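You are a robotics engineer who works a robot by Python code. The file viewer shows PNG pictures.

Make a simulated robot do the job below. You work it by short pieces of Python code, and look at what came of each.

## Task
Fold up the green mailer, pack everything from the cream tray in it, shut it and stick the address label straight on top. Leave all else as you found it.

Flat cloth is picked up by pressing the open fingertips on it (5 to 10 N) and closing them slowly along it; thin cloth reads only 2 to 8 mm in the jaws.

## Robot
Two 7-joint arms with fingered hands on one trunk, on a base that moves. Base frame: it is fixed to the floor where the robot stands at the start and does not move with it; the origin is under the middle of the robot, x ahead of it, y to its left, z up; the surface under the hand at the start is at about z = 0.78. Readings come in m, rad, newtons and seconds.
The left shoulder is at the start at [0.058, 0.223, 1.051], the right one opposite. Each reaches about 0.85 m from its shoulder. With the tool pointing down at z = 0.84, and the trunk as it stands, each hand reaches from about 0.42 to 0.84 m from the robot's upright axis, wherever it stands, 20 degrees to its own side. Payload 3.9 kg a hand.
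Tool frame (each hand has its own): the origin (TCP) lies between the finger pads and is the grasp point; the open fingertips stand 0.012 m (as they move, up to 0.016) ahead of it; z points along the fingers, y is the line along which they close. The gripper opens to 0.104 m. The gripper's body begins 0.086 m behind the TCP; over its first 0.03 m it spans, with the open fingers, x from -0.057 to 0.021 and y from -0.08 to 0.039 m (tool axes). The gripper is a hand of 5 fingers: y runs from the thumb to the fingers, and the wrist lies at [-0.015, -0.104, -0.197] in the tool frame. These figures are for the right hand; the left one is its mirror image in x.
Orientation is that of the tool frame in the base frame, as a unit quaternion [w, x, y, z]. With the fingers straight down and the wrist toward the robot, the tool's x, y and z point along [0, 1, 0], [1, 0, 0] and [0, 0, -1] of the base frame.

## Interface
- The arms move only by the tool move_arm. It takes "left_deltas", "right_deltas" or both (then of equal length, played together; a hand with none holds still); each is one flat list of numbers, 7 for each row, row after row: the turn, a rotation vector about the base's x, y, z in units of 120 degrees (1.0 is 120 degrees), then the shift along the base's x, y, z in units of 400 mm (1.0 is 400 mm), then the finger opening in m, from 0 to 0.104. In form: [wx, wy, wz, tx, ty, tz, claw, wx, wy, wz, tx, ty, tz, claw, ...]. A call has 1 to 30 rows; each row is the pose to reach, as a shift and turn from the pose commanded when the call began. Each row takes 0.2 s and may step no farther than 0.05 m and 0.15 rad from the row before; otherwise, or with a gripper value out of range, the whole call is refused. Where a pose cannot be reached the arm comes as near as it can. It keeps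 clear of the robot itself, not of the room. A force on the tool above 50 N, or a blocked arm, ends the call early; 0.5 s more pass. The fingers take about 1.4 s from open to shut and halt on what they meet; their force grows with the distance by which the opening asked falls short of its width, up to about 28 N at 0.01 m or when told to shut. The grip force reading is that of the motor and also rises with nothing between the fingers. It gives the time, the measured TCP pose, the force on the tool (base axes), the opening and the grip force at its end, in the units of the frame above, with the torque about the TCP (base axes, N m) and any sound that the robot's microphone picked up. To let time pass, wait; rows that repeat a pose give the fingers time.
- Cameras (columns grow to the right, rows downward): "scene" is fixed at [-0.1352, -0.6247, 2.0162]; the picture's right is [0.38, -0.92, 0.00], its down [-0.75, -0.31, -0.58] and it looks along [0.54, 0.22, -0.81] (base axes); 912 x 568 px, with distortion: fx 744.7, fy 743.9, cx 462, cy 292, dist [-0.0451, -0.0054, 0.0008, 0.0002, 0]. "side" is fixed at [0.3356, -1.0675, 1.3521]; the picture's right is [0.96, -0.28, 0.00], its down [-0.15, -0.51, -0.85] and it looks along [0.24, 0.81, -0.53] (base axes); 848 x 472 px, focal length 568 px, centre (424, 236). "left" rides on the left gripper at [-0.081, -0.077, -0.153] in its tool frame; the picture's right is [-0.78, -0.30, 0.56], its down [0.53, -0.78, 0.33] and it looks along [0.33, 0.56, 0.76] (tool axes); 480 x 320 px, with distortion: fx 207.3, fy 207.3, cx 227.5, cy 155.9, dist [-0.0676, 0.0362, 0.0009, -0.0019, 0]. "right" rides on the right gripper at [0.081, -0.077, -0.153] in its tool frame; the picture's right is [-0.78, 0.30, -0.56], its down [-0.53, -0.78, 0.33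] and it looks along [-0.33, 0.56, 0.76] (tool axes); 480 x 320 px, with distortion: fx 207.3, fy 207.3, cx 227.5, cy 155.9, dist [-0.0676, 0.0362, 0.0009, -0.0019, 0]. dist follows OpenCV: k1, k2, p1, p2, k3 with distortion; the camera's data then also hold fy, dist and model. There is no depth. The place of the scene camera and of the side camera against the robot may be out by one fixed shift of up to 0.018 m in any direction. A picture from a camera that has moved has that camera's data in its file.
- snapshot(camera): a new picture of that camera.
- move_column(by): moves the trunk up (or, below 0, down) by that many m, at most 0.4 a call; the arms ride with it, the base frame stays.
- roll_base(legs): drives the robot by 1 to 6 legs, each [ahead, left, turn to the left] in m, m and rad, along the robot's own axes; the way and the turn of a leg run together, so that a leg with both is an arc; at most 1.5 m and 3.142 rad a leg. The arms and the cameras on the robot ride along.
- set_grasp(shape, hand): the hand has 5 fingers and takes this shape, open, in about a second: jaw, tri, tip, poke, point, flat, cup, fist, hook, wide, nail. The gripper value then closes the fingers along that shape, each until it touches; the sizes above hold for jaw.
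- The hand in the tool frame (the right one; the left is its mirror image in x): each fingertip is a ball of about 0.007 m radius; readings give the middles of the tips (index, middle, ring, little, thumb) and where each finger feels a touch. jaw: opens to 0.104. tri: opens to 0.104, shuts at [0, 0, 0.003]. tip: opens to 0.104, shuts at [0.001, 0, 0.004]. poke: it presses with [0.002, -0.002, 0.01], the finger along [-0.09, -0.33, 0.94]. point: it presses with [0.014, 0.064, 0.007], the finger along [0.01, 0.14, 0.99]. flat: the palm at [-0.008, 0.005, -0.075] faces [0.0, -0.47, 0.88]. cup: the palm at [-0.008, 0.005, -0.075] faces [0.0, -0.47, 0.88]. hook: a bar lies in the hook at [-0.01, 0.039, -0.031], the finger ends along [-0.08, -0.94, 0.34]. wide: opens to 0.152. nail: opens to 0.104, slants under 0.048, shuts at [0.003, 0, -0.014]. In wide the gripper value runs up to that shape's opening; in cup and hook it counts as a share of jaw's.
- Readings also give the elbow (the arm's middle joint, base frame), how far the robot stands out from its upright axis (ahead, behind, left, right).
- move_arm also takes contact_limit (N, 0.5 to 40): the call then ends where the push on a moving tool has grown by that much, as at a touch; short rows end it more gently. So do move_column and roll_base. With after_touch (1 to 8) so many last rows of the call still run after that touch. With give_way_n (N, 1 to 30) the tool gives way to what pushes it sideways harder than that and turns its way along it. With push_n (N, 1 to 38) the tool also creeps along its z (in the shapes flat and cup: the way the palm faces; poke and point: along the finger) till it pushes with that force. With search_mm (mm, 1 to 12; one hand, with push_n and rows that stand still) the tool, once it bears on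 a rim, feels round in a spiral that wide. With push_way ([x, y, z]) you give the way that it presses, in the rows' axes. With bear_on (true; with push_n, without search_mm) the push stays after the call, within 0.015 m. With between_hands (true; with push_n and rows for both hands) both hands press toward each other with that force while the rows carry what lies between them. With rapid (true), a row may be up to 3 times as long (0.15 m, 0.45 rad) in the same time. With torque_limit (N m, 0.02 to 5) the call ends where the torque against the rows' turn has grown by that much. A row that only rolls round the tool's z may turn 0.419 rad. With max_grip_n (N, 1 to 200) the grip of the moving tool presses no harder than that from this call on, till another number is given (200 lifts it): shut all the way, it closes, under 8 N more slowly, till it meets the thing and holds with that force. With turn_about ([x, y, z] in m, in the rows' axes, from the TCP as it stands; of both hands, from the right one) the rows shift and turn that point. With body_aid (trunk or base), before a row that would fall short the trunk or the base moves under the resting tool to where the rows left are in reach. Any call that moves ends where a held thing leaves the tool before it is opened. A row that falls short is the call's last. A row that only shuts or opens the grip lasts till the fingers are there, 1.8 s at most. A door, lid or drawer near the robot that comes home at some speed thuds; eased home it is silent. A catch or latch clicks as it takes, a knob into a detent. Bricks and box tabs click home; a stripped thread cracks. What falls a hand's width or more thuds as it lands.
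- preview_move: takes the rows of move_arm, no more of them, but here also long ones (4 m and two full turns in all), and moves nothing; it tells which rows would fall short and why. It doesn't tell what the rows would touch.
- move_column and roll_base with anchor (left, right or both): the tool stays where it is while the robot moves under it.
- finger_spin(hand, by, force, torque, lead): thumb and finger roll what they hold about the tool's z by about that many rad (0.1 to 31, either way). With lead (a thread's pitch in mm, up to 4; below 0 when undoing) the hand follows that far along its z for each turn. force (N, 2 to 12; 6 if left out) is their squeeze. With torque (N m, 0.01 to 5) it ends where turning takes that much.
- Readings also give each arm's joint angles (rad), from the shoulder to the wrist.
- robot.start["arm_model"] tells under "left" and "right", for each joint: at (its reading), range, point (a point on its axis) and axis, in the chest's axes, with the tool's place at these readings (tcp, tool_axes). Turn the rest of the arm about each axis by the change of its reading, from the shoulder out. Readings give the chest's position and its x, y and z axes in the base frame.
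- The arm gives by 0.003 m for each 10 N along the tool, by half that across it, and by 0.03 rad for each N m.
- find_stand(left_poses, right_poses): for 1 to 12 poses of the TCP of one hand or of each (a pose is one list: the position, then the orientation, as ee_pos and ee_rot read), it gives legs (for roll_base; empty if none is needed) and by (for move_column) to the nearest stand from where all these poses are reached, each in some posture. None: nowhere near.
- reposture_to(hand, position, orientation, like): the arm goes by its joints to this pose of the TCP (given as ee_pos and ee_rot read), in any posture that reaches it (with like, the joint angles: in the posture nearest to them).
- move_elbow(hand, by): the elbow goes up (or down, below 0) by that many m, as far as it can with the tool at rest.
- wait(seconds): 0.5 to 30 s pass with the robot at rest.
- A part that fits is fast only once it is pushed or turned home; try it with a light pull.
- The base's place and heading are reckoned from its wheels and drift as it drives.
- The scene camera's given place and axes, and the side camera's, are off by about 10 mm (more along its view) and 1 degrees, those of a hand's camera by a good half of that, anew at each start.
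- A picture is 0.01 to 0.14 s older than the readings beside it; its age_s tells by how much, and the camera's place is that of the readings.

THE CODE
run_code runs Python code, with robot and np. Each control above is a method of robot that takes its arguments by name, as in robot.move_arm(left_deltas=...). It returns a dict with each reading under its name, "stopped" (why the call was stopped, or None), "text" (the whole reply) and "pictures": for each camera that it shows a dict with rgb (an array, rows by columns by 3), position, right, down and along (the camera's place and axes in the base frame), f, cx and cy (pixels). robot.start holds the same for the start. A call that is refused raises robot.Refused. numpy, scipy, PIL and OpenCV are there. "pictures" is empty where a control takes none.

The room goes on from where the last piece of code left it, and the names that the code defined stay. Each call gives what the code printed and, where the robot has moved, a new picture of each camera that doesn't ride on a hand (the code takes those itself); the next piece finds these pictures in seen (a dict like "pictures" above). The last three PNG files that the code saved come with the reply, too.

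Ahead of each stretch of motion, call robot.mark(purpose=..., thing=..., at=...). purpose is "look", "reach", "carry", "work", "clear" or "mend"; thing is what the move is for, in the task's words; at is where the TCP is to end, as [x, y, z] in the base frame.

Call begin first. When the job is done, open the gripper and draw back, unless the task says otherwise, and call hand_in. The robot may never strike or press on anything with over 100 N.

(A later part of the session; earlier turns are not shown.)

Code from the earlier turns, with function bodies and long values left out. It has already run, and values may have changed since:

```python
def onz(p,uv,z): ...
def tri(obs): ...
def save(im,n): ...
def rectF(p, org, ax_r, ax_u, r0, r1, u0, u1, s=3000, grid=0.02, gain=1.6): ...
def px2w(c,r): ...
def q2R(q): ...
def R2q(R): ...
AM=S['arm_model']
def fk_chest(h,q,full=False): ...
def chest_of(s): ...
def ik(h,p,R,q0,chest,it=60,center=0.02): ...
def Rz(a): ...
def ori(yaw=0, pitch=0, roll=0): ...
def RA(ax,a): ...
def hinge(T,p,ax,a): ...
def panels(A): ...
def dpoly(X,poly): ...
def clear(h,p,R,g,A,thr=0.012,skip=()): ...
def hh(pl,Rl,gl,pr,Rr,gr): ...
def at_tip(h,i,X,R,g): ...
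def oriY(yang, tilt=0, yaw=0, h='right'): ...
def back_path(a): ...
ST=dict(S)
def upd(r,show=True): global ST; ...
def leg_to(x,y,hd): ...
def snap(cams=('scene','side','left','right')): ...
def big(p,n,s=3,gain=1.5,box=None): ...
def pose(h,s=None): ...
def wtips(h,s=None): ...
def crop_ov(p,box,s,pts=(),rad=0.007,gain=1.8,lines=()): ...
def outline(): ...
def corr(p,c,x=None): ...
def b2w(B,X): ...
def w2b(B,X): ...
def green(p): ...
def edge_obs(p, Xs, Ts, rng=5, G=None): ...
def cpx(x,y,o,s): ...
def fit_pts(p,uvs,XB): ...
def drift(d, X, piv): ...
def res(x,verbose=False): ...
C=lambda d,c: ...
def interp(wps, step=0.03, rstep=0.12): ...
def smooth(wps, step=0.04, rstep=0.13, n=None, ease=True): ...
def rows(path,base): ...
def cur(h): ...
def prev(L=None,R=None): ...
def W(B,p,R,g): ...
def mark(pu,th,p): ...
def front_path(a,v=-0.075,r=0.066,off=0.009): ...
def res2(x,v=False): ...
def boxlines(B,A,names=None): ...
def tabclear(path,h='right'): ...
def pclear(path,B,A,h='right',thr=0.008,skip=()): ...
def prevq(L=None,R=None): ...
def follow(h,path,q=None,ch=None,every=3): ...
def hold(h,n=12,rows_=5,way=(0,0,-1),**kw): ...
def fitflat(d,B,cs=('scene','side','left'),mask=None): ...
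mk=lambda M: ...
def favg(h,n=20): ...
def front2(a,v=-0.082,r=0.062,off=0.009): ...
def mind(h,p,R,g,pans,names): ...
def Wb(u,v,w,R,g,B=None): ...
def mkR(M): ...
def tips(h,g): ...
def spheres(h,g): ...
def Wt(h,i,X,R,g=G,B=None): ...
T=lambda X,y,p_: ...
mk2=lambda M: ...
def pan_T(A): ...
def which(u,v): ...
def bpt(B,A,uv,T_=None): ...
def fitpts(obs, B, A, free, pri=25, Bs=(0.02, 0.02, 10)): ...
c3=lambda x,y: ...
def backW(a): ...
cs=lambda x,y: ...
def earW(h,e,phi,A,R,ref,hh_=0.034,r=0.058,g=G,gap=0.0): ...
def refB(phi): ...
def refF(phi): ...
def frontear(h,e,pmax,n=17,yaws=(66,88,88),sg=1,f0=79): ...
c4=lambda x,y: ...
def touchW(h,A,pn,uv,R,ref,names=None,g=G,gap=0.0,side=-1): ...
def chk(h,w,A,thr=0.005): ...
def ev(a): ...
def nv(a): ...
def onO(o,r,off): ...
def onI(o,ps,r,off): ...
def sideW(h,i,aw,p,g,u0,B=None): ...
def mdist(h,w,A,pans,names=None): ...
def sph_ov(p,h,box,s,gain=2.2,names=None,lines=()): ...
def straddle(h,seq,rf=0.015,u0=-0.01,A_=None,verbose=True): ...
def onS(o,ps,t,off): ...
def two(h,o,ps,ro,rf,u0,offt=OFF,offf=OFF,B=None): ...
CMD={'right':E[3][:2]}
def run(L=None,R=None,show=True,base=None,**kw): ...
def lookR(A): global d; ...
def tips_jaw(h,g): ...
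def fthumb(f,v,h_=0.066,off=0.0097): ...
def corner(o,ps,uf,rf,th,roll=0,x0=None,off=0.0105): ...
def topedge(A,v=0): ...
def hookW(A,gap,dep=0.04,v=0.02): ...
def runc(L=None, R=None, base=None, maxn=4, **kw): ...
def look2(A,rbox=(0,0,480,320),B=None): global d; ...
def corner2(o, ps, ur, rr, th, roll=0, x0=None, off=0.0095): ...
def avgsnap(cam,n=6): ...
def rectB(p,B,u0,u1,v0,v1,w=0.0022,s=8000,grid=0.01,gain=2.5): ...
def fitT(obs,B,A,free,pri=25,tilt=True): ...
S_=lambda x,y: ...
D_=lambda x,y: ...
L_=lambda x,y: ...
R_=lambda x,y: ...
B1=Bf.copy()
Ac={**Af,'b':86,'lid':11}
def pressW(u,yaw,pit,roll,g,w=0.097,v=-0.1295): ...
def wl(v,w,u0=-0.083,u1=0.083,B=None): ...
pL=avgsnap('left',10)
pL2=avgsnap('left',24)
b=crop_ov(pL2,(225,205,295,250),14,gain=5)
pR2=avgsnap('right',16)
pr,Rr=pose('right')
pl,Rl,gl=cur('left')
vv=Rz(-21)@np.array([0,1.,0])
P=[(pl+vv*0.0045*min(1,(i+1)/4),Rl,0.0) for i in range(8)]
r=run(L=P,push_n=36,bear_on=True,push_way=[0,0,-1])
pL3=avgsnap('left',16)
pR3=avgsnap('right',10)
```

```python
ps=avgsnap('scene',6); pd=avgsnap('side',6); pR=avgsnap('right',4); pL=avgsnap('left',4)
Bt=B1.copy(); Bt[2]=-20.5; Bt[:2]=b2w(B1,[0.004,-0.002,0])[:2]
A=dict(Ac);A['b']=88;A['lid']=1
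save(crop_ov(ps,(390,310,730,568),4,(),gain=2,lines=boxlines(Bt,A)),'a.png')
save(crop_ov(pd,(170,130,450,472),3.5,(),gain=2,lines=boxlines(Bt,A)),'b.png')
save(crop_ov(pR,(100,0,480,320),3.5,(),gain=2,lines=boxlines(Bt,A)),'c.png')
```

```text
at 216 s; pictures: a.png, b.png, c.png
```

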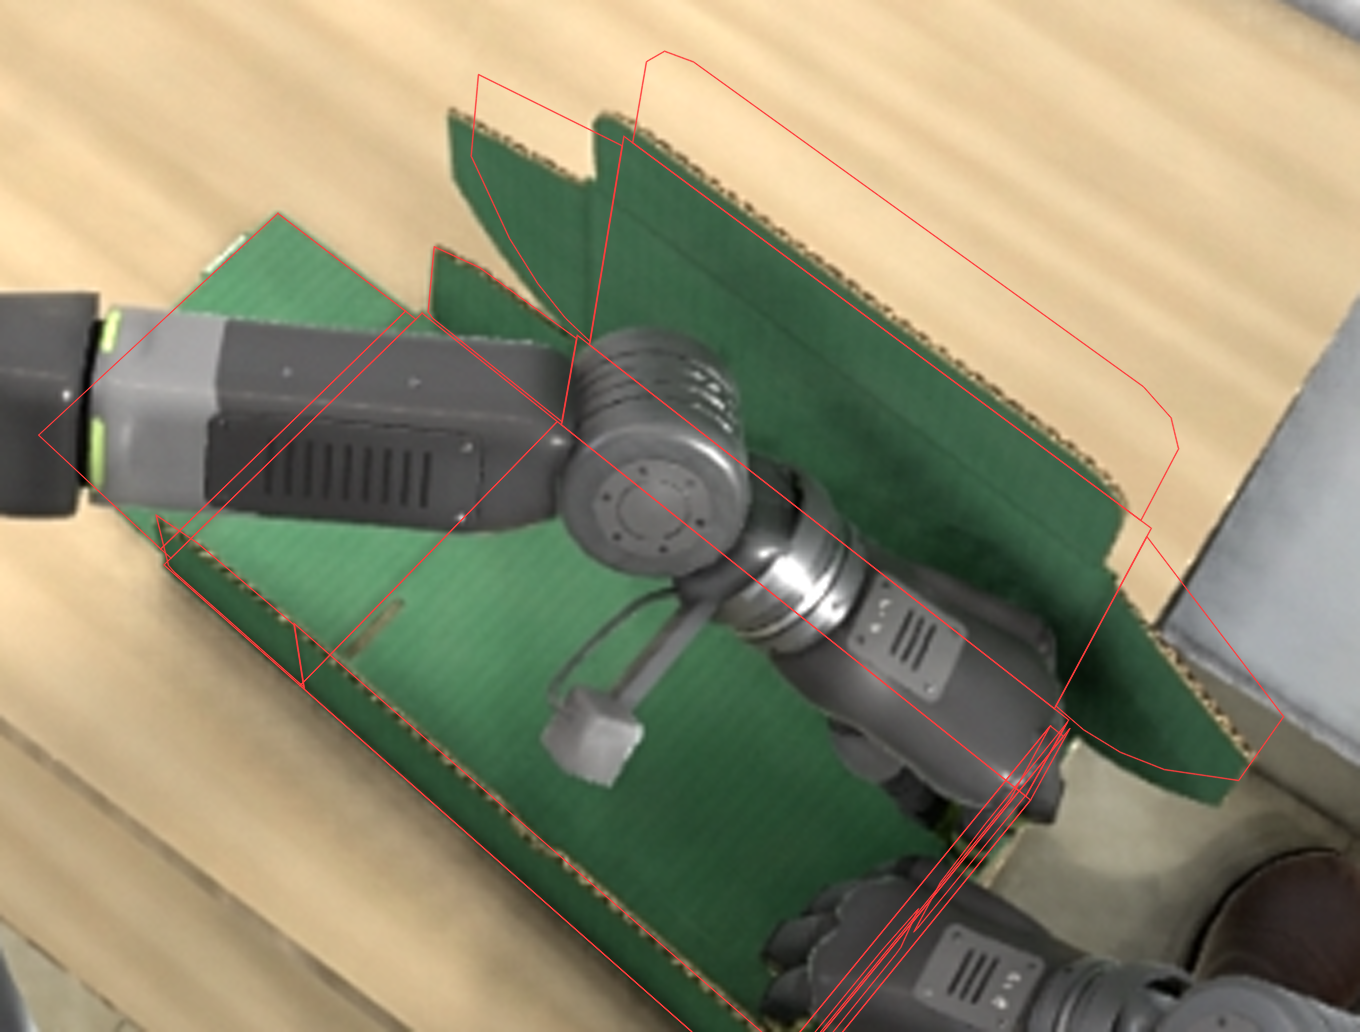

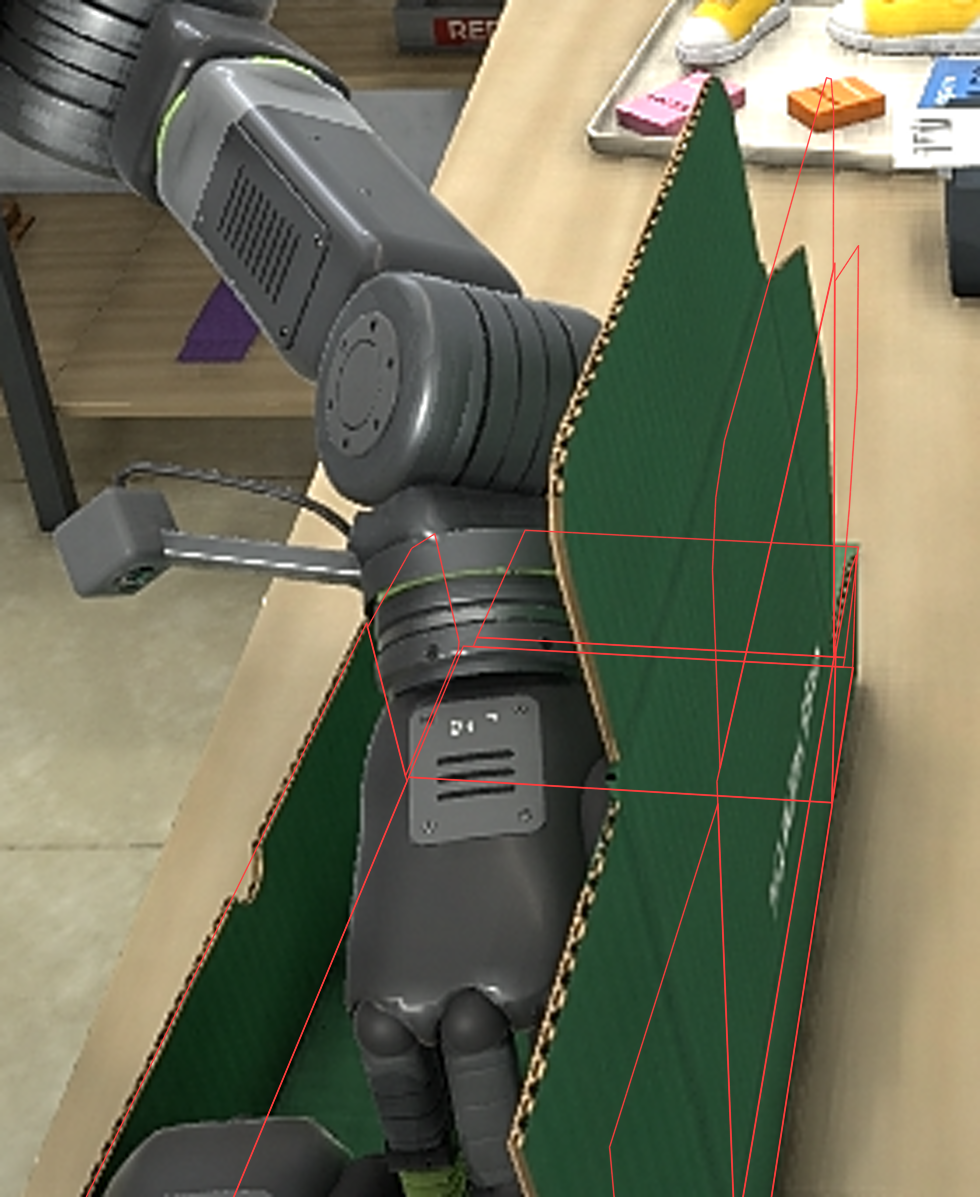

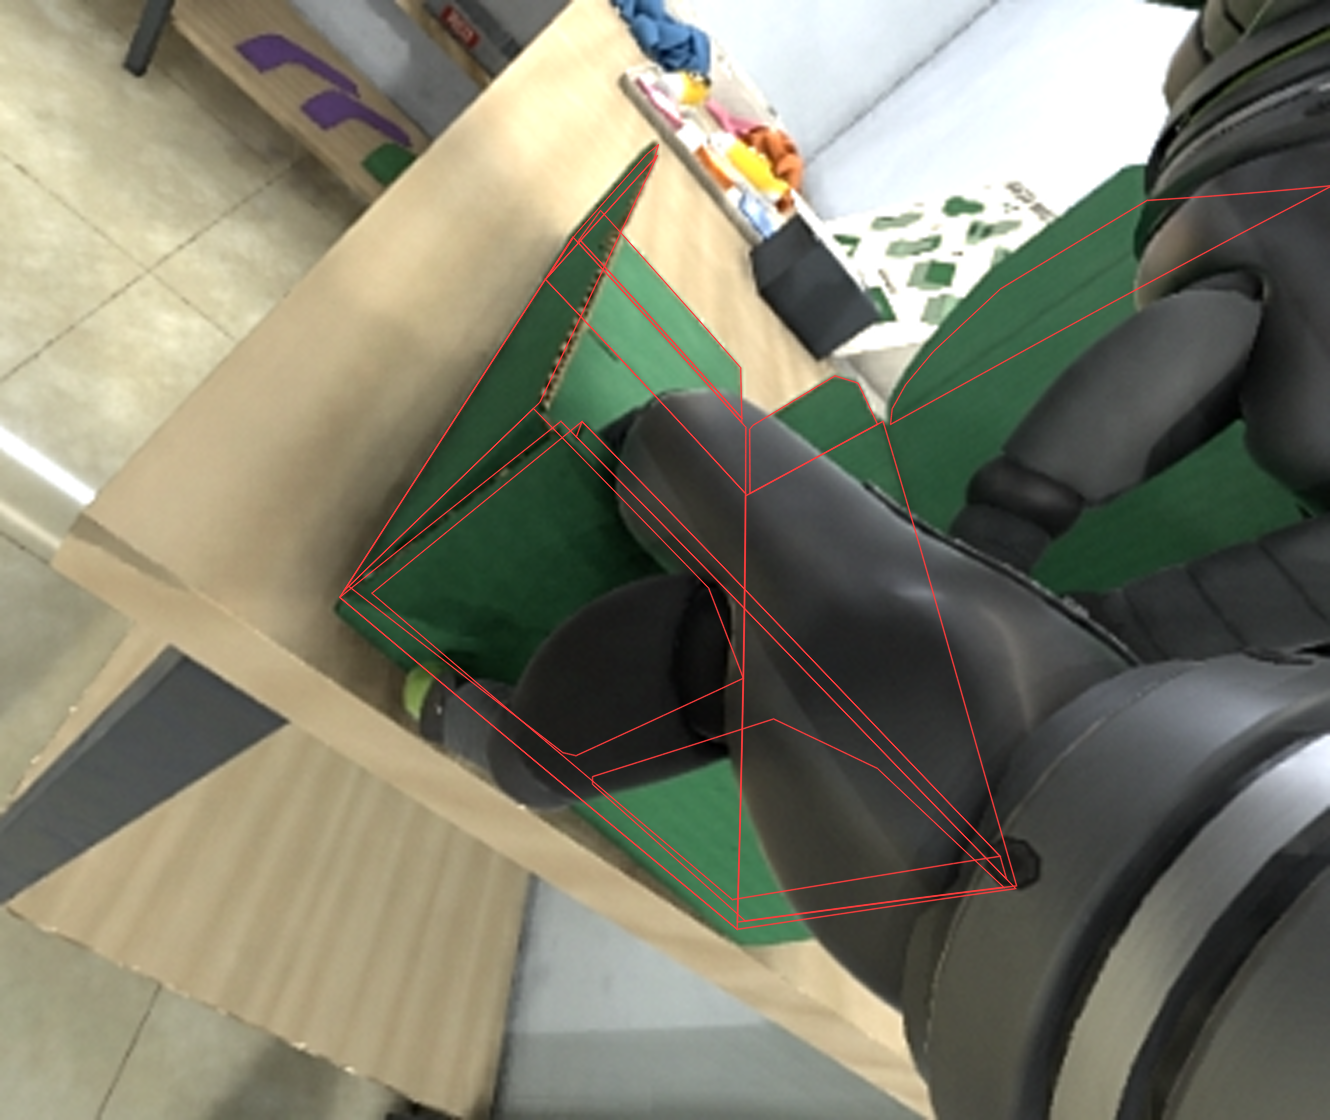

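```python
B1=Bt.copy(); Ac.update({'b':88,'lid':10,'f':86})
TB=np.array([0.1458,-0.6698,-14.4,0.7819])
print('box in table',w2b(TB,[B1[0],B1[1],0.782]), 'robot',w2b(TB,[-0.1251,-0.4846,0.782]))
def boxat(a,b,th): p=b2w(TB,[a,b,0]); return np.array([p[0],p[1],TB[2]+th,0.7819])
def carry(w,Ba,Bb): return (b2w(Bb,w2b(Ba,w[0])),Rz(Bb[2]-Ba[2])@w[1],w[2])
ch=chest_of(ST)
Bsave=B1.copy()
for b_ in (0.16,0.22):
    B2=boxat(0.125,b_,25)
    wr=carry(cur('right'),Bsave,B2); print(b_,'R end',np.round(wr[0],3),prevq(R=smooth([cur('right'),wr])))
    B1=B2
    q=np.array(ST['left_joint angles'])
    for nm_,w in [('ear0',Wb(0.105,0.19,0.05,ori(-90,35),0)),('ear148',Wb(0.013,0.076,0.05,ori(-90,25),0)),('fear0',Wb(-0.13,0.19,0.05,ori(-90,25),0)),
        ('under',sideW('left',1,(-0.145,-0.02),55,0.095,-0.065)),('45',sideW('left',1,(-0.11,0.095),55,0.095,-0.055)),('90',sideW('left',1,(-0.01,0.145),55,0.095,-0.04)),('pinch',Wb(-0.04,0.13,0.02,ori(-90,10),0))]:
        q,e,er,mg,el=ik('left',w[0],w[1],q,ch); print('  ',nm_,np.round(q,2),round(e,3),round(er,2),round(mg,2))
    q=np.array(ST['right_joint angles'])
    for nm_,w in [('hold',Wb(-0.025,-0.025,0.012,ori(70,8),0)),('press',Wb(0.02,0.128,0.09,ori(80,15),0))]:
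        q,e,er,mg,el=ik('right',w[0],w[1],q,ch); print('  R',nm_,np.round(q,2),round(e,3),round(er,2),round(mg,2))
B1=Bsave
print(AM['left']['range'])
```

```text
box in table [1.62567867e-01 1.43501805e-01 1.00000000e-04] robot [-3.08446545e-01  1.12011511e-01  1.00000000e-04]
0.16 R end [ 0.277 -0.689  0.793] every row is in reach
   ear0 [ 0.13  0.65 -0.    1.42  1.87 -1.21 -1.45] 0.0 0.0 0.8
   ear148 [ 0.13  0.63 -0.33  1.84  1.42 -0.9  -0.92] 0.0 0.0 0.68
   fear0 [-0.63  0.82  0.    2.26  1.56 -0.69 -1.13] 0.0 0.0 0.25
   under [-0.27  0.4   0.39  1.09  2.08 -1.71 -2.11] 0.0 0.0 0.3
   45 [-0.39  0.36  0.5   1.63  2.1  -1.56 -1.72] 0.0 0.0 0.45
   90 [-0.3   0.3   0.34  1.87  1.97 -1.33 -1.5 ] 0.0 0.0 0.65
   pinch [-0.02  0.69 -0.31  2.04  1.12 -1.04 -0.68] 0.0 0.0 0.47
  R hold [ 0.78  0.36 -1.06  1.39  1.46 -1.08 -1.02] 0.0 0.0 0.76
  R press [ 0.96  0.03 -1.17  1.24  1.57 -1.07 -0.98] 0.0 0.0 0.43
0.22 R end [ 0.292 -0.631  0.793] right hand would fall short: row 4, 5 (row 4: the arm would meet the other arm; short by 0.004 m and 0.035 rad; the last pose is in reach with the trunk moved by -0.05 m; with body_aid the robot looks for a place from which the rows are in reach)
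   ear0 [ 0.17  0.68  0.07  1.26  1.91 -1.35 -1.54] 0.0 0.0 0.65
   ear148 [ 0.06  0.66 -0.16  1.78  1.55 -1.01 -1.07] 0.0 0.0 0.73
   fear0 [-0.61  0.48  0.37  2.17  1.61 -1.2  -1.29] 0.0 0.0 0.35
   under [-0.17  0.52  0.38  0.83  2.11 -1.84 -2.18] 0.0 0.0 0.17
   45 [-0.35  0.46  0.55  1.46  2.17 -1.67 -1.75] 0.0 0.0 0.34
   90 [-0.27  0.37  0.45  1.74  2.05 -1.45 -1.52] 0.0 0.0 0.56
   pinch [-0.11  0.77 -0.16  1.99  1.31 -1.04 -0.85] 0.0 0.0 0.53
  R hold [ 0.82  0.22 -1.12  1.31  1.4  -1.03 -0.95] 0.0 0.0 0.62
  R press [ 1.01 -0.14 -1.23  1.04  1.61 -1.01 -1.01] 0.0 0.0 0.26
[[-1.15192, 2.96706], [-0.40143, 2.56563], [-2.56563, 2.56563], [0.03491, 2.51327], [-2.86234, 2.86234], [-2.00713, 2.00713], [-3.00197, 3.00197]]
at 216 s; pictures: scene, side
```

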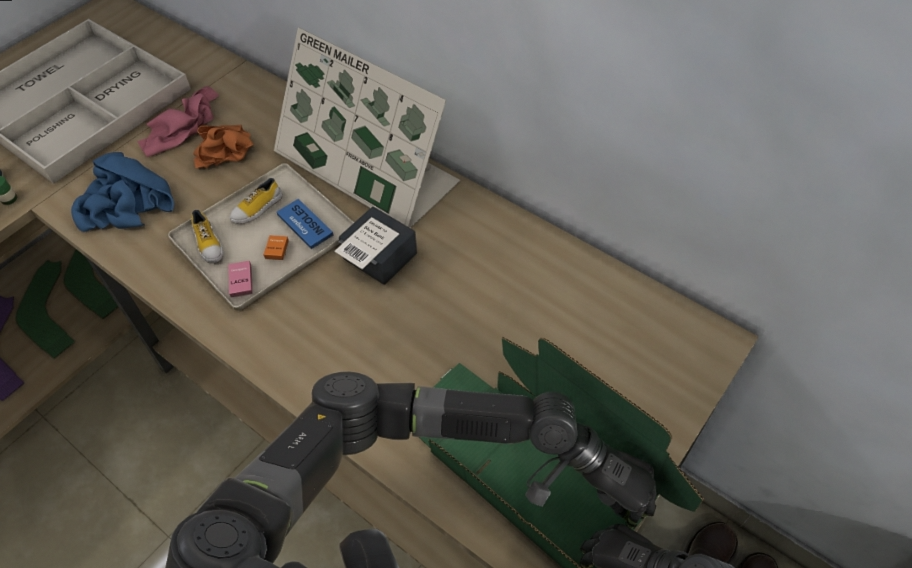

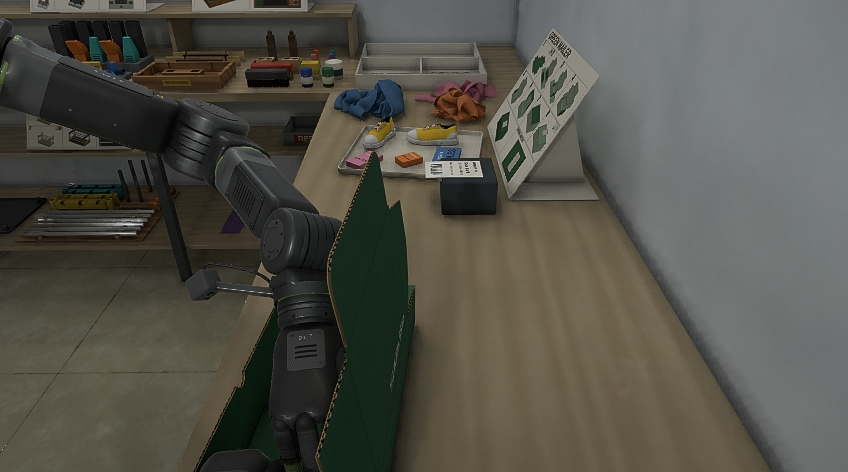

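```python
Ba=B1.copy(); B2=boxat(0.125,0.18,25)
pl,Rl,gl=cur('left'); pb=w2b(Ba,pl)
PLb=smooth([(pl,Rl,0.0),Wb(0.008,-0.118,0.135,ori(-78,15),0.002),Wb(-0.02,0.0,0.165,ori(-85,20),0.004),Wb(-0.01,0.15,0.16,ori(-90,28),0.004),Wb(0.05,0.27,0.13,ori(-90,35),0.004)],n=20)
N=len(PLb); pr,Rr=pose('right'); wr=carry((pr,Rr,0.0),Ba,B2)
PL=[];PR=[];loc=w2b(Ba,pr)
for i,w in enumerate(PLb):
    s=np.clip((i-4)/(N-5),0,1); s=s*s*(3-2*s)
    th=Ba[2]+(B2[2]-Ba[2])*s; p=pr+(wr[0]-pr)*s
    c=p-Rz(th)@loc; Bi=np.array([c[0],c[1],th,0.7819])
    PL.append(carry(w,Ba,Bi)); PR.append((p,Rz(th-Ba[2])@Rr,0.0))
    print(i,np.round(w2b(Ba,w[0]),3),chk('left',w,Ac,0.006)[:2],hh(PL[-1][0],PL[-1][1],0,PR[-1][0],PR[-1][1],0.01)[0])
print(max(np.linalg.norm(a[0]-b[0]) for a,b in zip(PL[:-1],PL[1:])))
print(prevq(L=PL,R=PR))
```

```text
0 [ 0.014 -0.126  0.11 ] [(2, 'lid', 'palm'), (4, 'lid', 'li')] 3
1 [ 0.01  -0.122  0.128] [(3, 'lid', 'palm'), (5, 'lid', 'li')] 13
2 [ 0.007 -0.114  0.139] [(5, 'lid', 'palm')] 23
3 [ 0.002 -0.099  0.147] [] 35
4 [-0.003 -0.077  0.154] [] 51
5 [-0.01 -0.05  0.16] [] 72
6 [-0.016 -0.022  0.164] [] 94
7 [-0.021  0.005  0.165] [] 116
8 [-0.023  0.031  0.165] [] 139
9 [-0.023  0.058  0.164] [] 164
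10 [-0.021  0.086  0.163] [] 189
11 [-0.018  0.113  0.162] [] 215
12 [-0.013  0.138  0.161] [] 239
13 [-0.007  0.161  0.159] [] 261
14 [0.001 0.183 0.156] [] 282
15 [0.01  0.204 0.151] [] 301
16 [0.019 0.223 0.146] [] 319
17 [0.03  0.24  0.141] [] 335
18 [0.04  0.256 0.135] [] 351
19 [0.05 0.27 0.13] [] 365
0.0313762563041957
every row is in reach
at 216 s; pictures: scene, side
```

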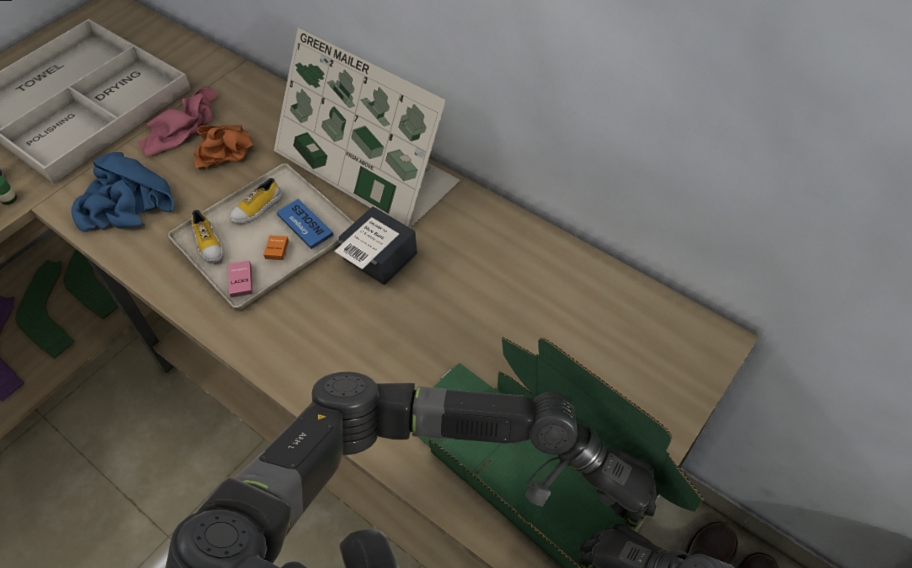

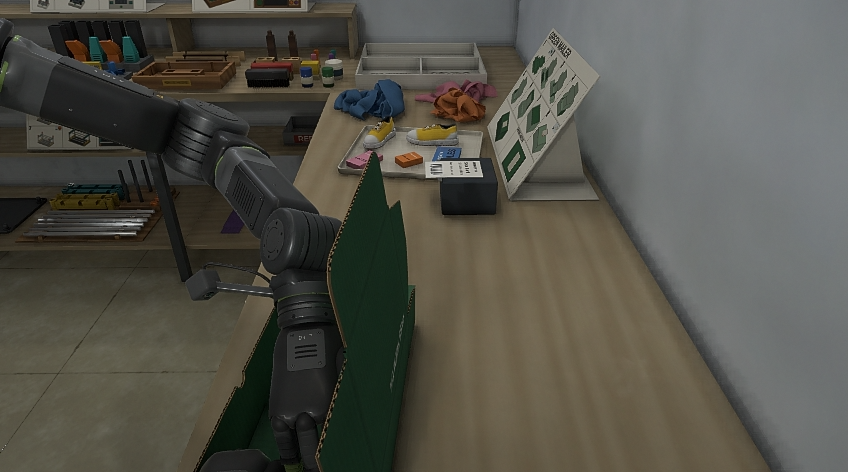

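```python
mark('carry','green mailer',PR[-1][0])
r=runc(L=PL,R=PR,max_grip_n=200); CMD['left']=None; CMD['right']=None
print(np.round(w2b(B2,pose('left')[0]),4),np.round(w2b(B2,pose('right')[0]),4))
ps=avgsnap('scene',6); pd=avgsnap('side',6); pR=avgsnap('right',4); pL=avgsnap('left',4)
save(crop_ov(ps,(360,300,700,568),4,(),gain=2,lines=boxlines(B2,Ac)),'a.png')
save(crop_ov(pd,(100,130,450,472),3,(),gain=2,lines=boxlines(B2,Ac)),'b.png')
save(crop_ov(pL,(0,0,480,320),3,(),gain=2,lines=boxlines(B2,Ac)),'c.png')
```

```text
t 221.0 stopped: None
  left [0.3113, -0.2482, 0.888] F [0.1, -0.8, -0.3] M [-0.03, 0.03, 0.03] g 0.0043 0.1 el [0.0442, 0.0362, 1.1499]
  right [0.2842, -0.6679, 0.793] F [-0.8, 1.0, 1.0] M [-0.15, 0.07, -0.08] g 0.006 27.7 el [0.0508, -0.8514, 1.0184]
  | right_touch: [[0.0067, 0.0077, 0.0026], [-0.0104, 0.0022, 0.0032], [-0.0261, -0.0003, -0.0017], -, [0.0015, -0.0028, 0.002]]
  | left joints allow a turn about the tool's z of: [2.094, -0.873]
  | right joints allow a turn about the tool's z of: [3.316, -1.396]
[0.0509 0.2737 0.1061] [-0.053  -0.1339  0.0111]
at 221 s; pictures: scene, side, a.png, b.png, c.png
```

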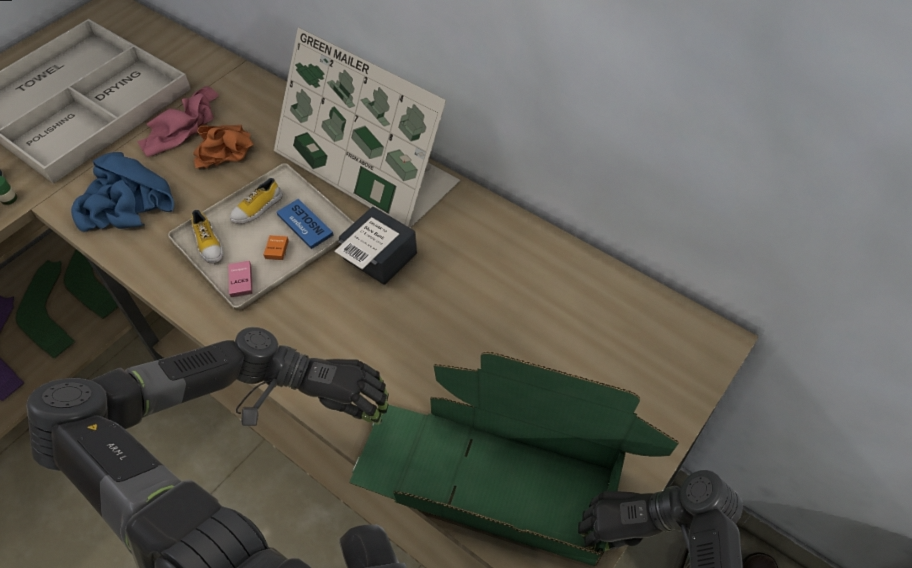

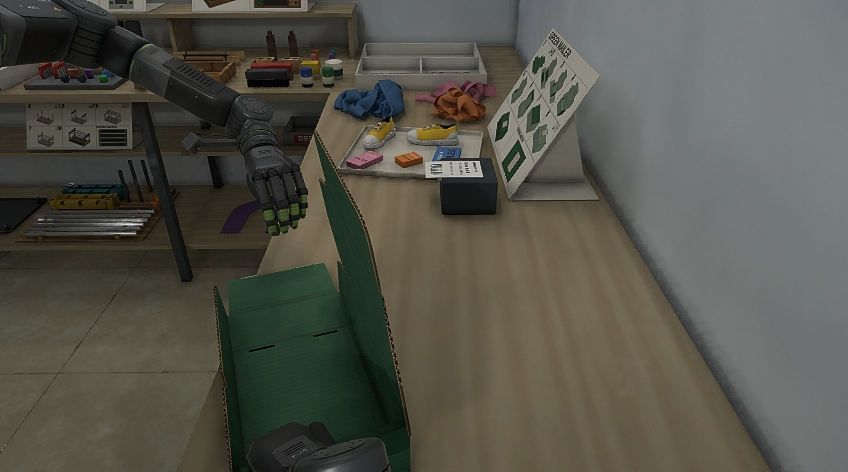

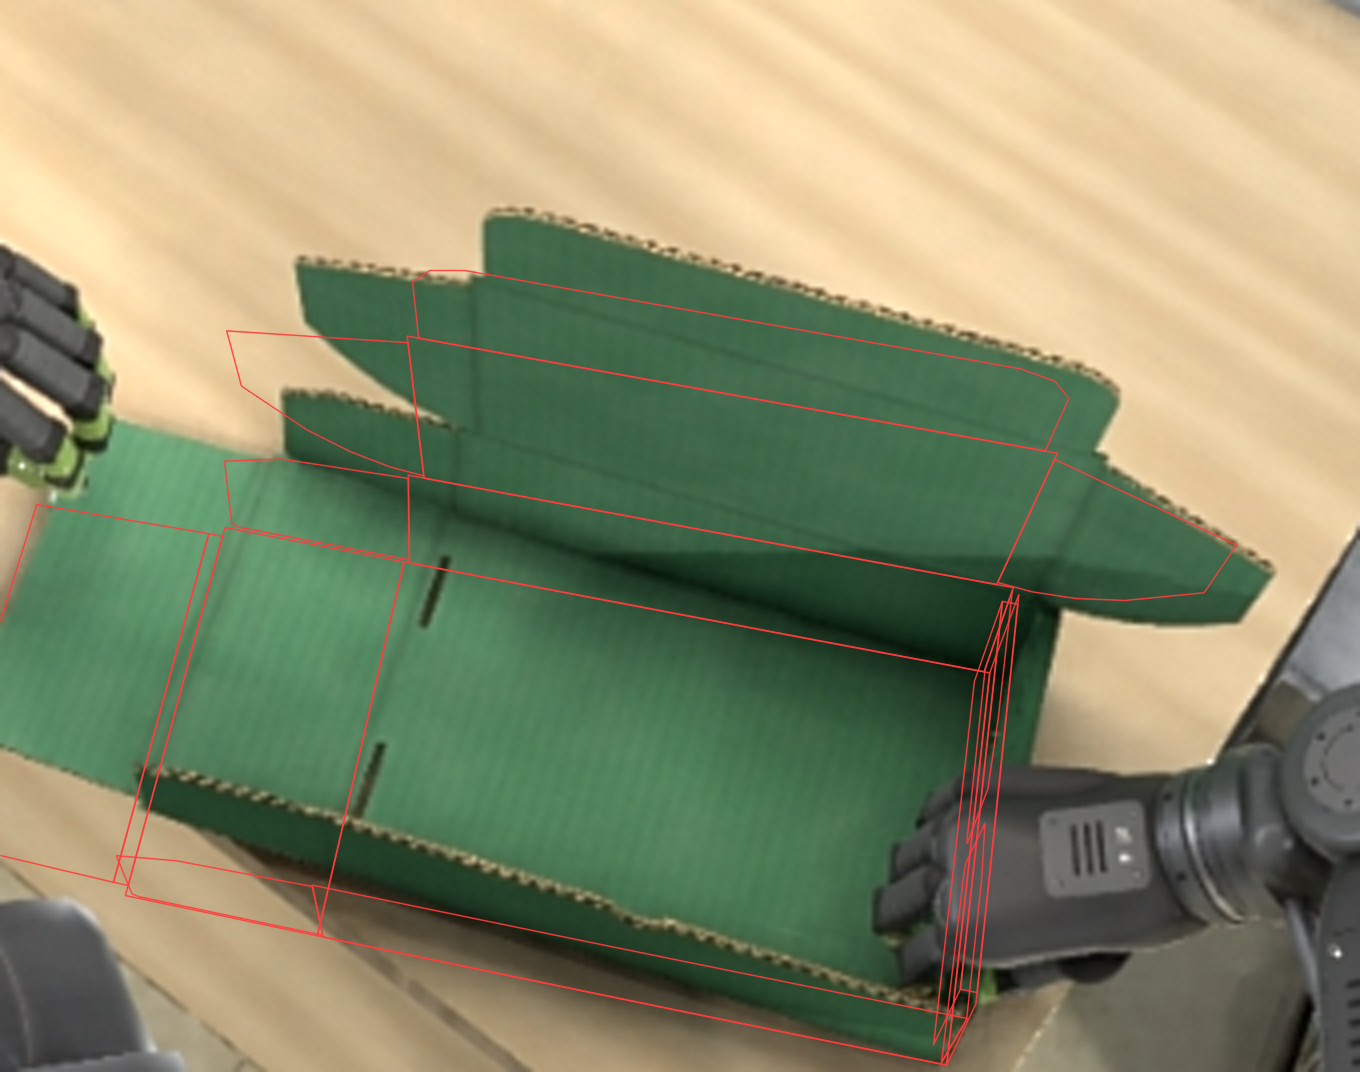

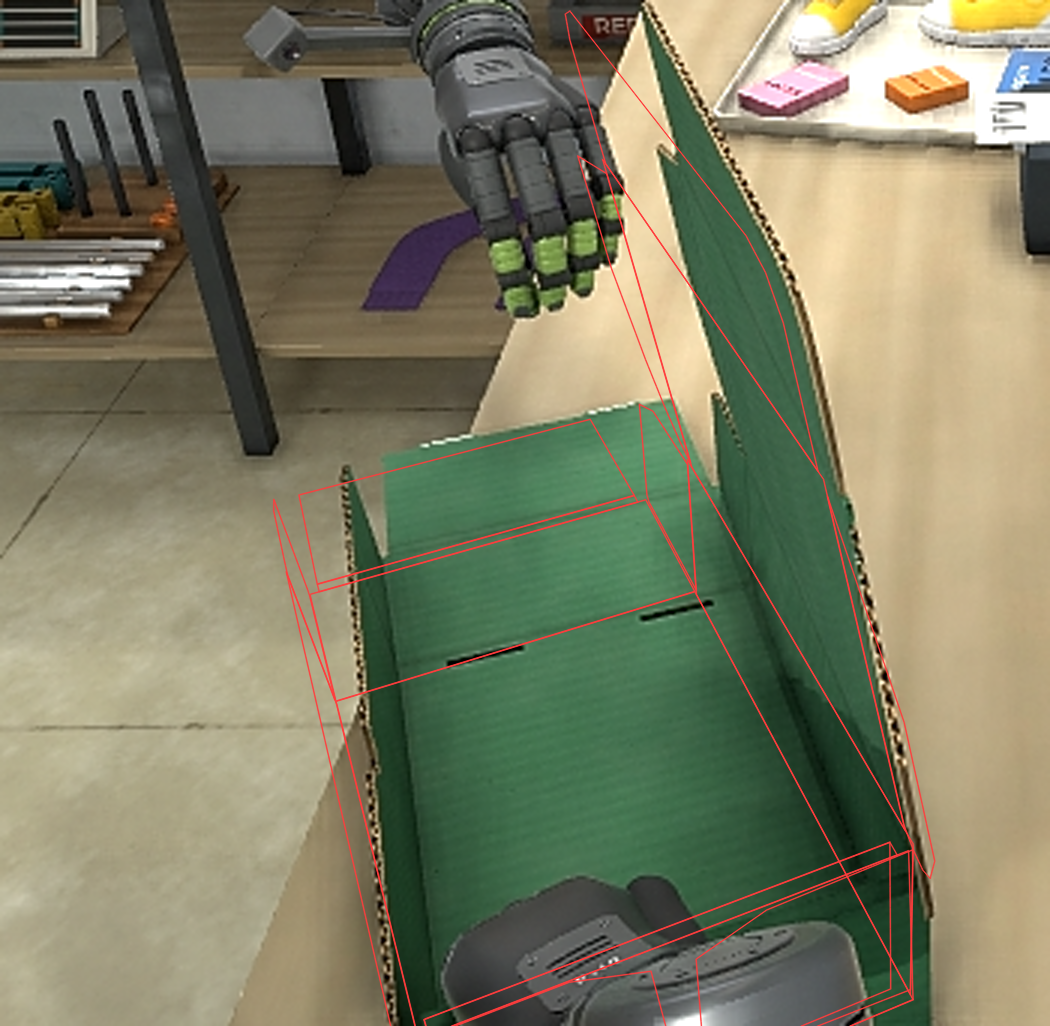

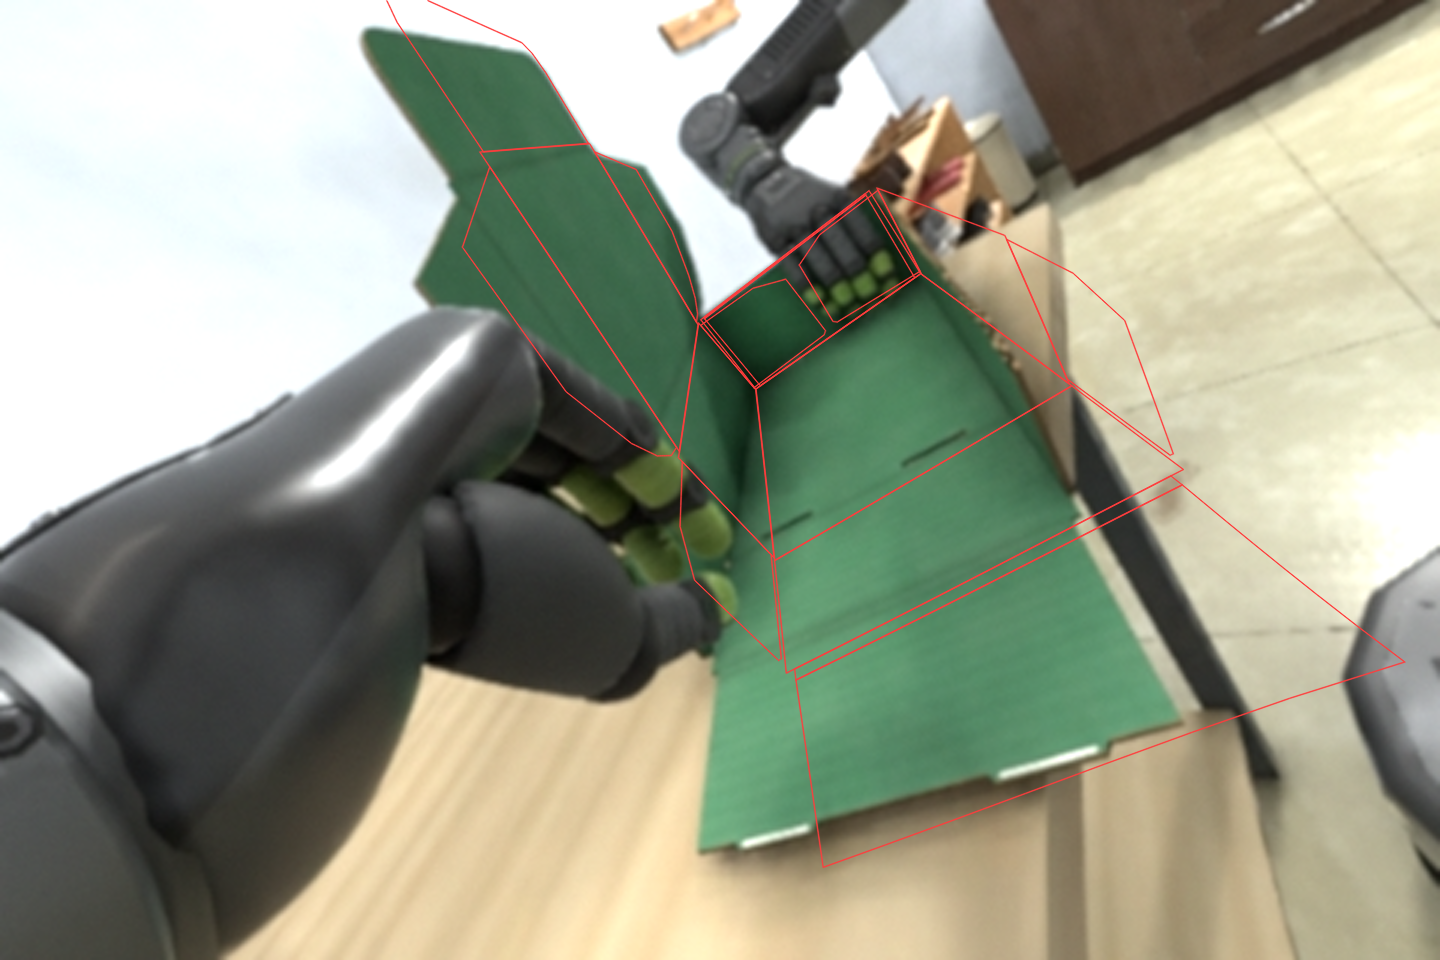

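```python
S=lambda x,y:cpx(x,y,(360,300),4); D_=lambda x,y:cpx(x,y,(100,130),3); L_=lambda x,y:cpx(x,y,(0,0),3)
obs=[(ps,(0.063,0.127),S(446,557)),(ps,(0.029,0.127),S(424,627)),(ps,(-0.029,0.127),S(381,744)),(ps,(0.152,0.2135),S(283,392)),
(ps,(0.308,0.198),S(297,262)),(ps,(0.245,0.198),S(307,325)),(ps,(0.308,-0.198),S(1273,570)),(ps,(0.245,-0.198),S(1240,622)),(ps,(-0.152,0.2135),S(137,768)),
(pd,(-0.063,0.127),D_(446,663)),(pd,(-0.029,0.127),D_(523,648)),(pd,(0.029,0.127),D_(640,618)),(pd,(0.063,0.127),D_(712,603)),(pd,(-0.081,0.305),D_(386,455)),(pd,(0.081,0.305),D_(670,399)),(pd,(-0.152,0.2135),D_(346,467)),(pd,(0.152,0.2135),D_(715,394)),
(pL,(0.081,0.305),L_(700,852)),(pL,(-0.081,0.305),L_(1182,720)),(pL,(-0.063,0.127),L_(965,432)),(pL,(-0.029,0.127),L_(903,465)),(pL,(0.029,0.127),L_(811,513))]
Bx,Ax=fitT(obs,B2,Ac,['f','b','lid','dL','dR','ebL','oL'])
print(w2b(TB,[Bx[0],Bx[1],0.78]),Bx[2]-TB[2])
print(np.round([w2b(Bx,t) for t in wtips('right')],4))
save(crop_ov(pR,(100,0,480,320),3.5,(),gain=2),'c.png')
```

```text
B [ 0.3258 -0.5295  4.3475  0.7819] tilt 1.2 {'f': 84.3, 'b': 85.2, 'lid': 10.7, 'ebR': 90.0, 'efR': 90.0, 'dR': 14.3, 'oR': 90.0, 'iR': 180.0, 'dL': 7.6, 'ebL': 2.5, 'oL': -0.4} res [0.5 0.4 0.1 0.6 0.9 1.2 0.1 0.9 1.3 1.2 0.4 0.9 0.6 1.2 1.5 0.7 0.7 1.
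 0.4 0.5 0.9 0.8]
[ 0.13948315  0.18062814 -0.0019    ] 18.74747299715076
[[-0.0613 -0.1244  0.0093]
 [-0.0428 -0.1237  0.0094]
 [-0.0276 -0.1234  0.0133]
 [-0.0132 -0.1201  0.0254]
 [-0.054  -0.142   0.0083]]
at 221 s; pictures: c.png
```

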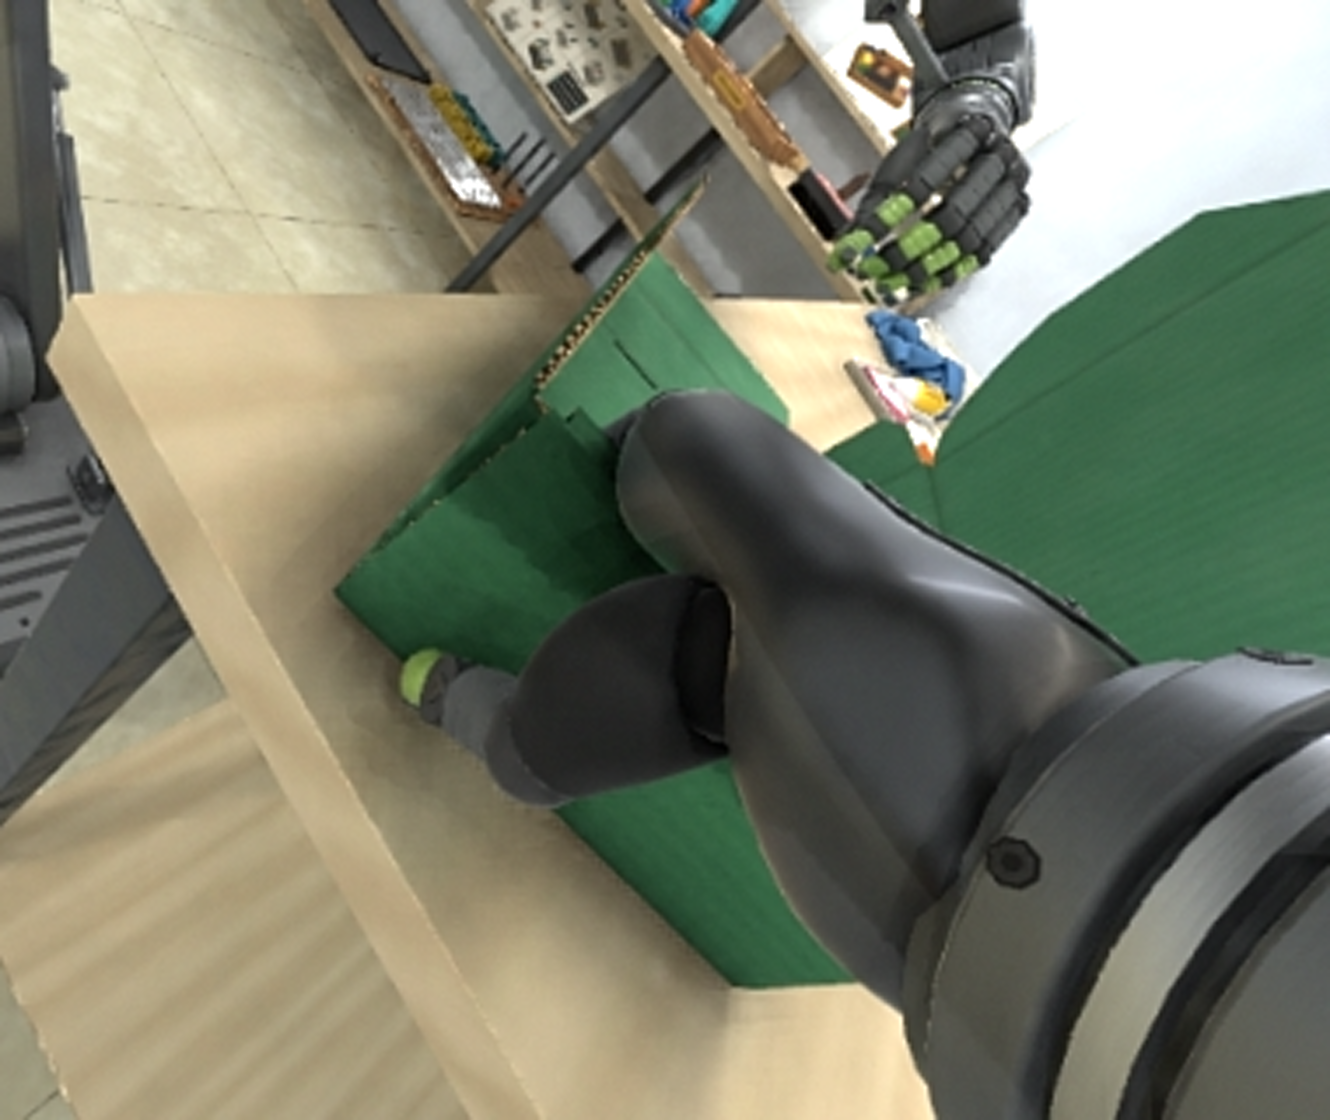

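```python
pr,Rr=pose('right'); av=Rz(TB[2])@np.array([1.,0,0])
we=(pr-av*0.004+[0,0,-0.0005],Rz(9)@Rr,0.0)
P=smooth([(pr,Rr,0.0),we],n=5)
mark('carry','green mailer',we[0])
r=runc(R=P); CMD['right']=None
ps=avgsnap('scene',6); pd=avgsnap('side',6); pL=avgsnap('left',4)
th=Bx[2]+8; loc=w2b(Bx,pr); c=we[0]-Rz(th)@loc; B2=np.array([c[0],c[1],th,0.7819]); Ac.update({k:Ax[k] for k in ('f','b','lid','dR','dL','ebL')})
save(crop_ov(ps,(340,320,700,568),4,(),gain=2,lines=boxlines(B2,Ac)),'a.png')
save(crop_ov(pd,(100,130,450,472),3,(),gain=2,lines=boxlines(B2,Ac)),'b.png')
save(crop_ov(pL,(0,0,480,320),3,(),gain=2,lines=boxlines(B2,Ac)),'c.png')
```

```text
t 222.4 stopped: None
  left [0.3115, -0.2486, 0.8878] F [-0.1, -0.3, 0.4] M [0.02, -0.03, 0.0] g 0.0043 0.1 el [0.0442, 0.0385, 1.1432]
  right [0.2791, -0.6665, 0.7928] F [-0.8, -0.1, 2.5] M [-0.18, 0.03, -0.05] g 0.0059 27.7 el [0.0666, -0.8397, 1.0245]
  | right_touch: [[0.0056, 0.0081, 0.0034], [-0.0098, 0.0037, 0.0036], [-0.0248, -0.0013, -0.0027], -, [0.0021, -0.0032, 0.0025]]
  | right joints allow a turn about the tool's z of: [3.491, -1.222]
at 222 s; pictures: scene, side, a.png, b.png, c.png
```

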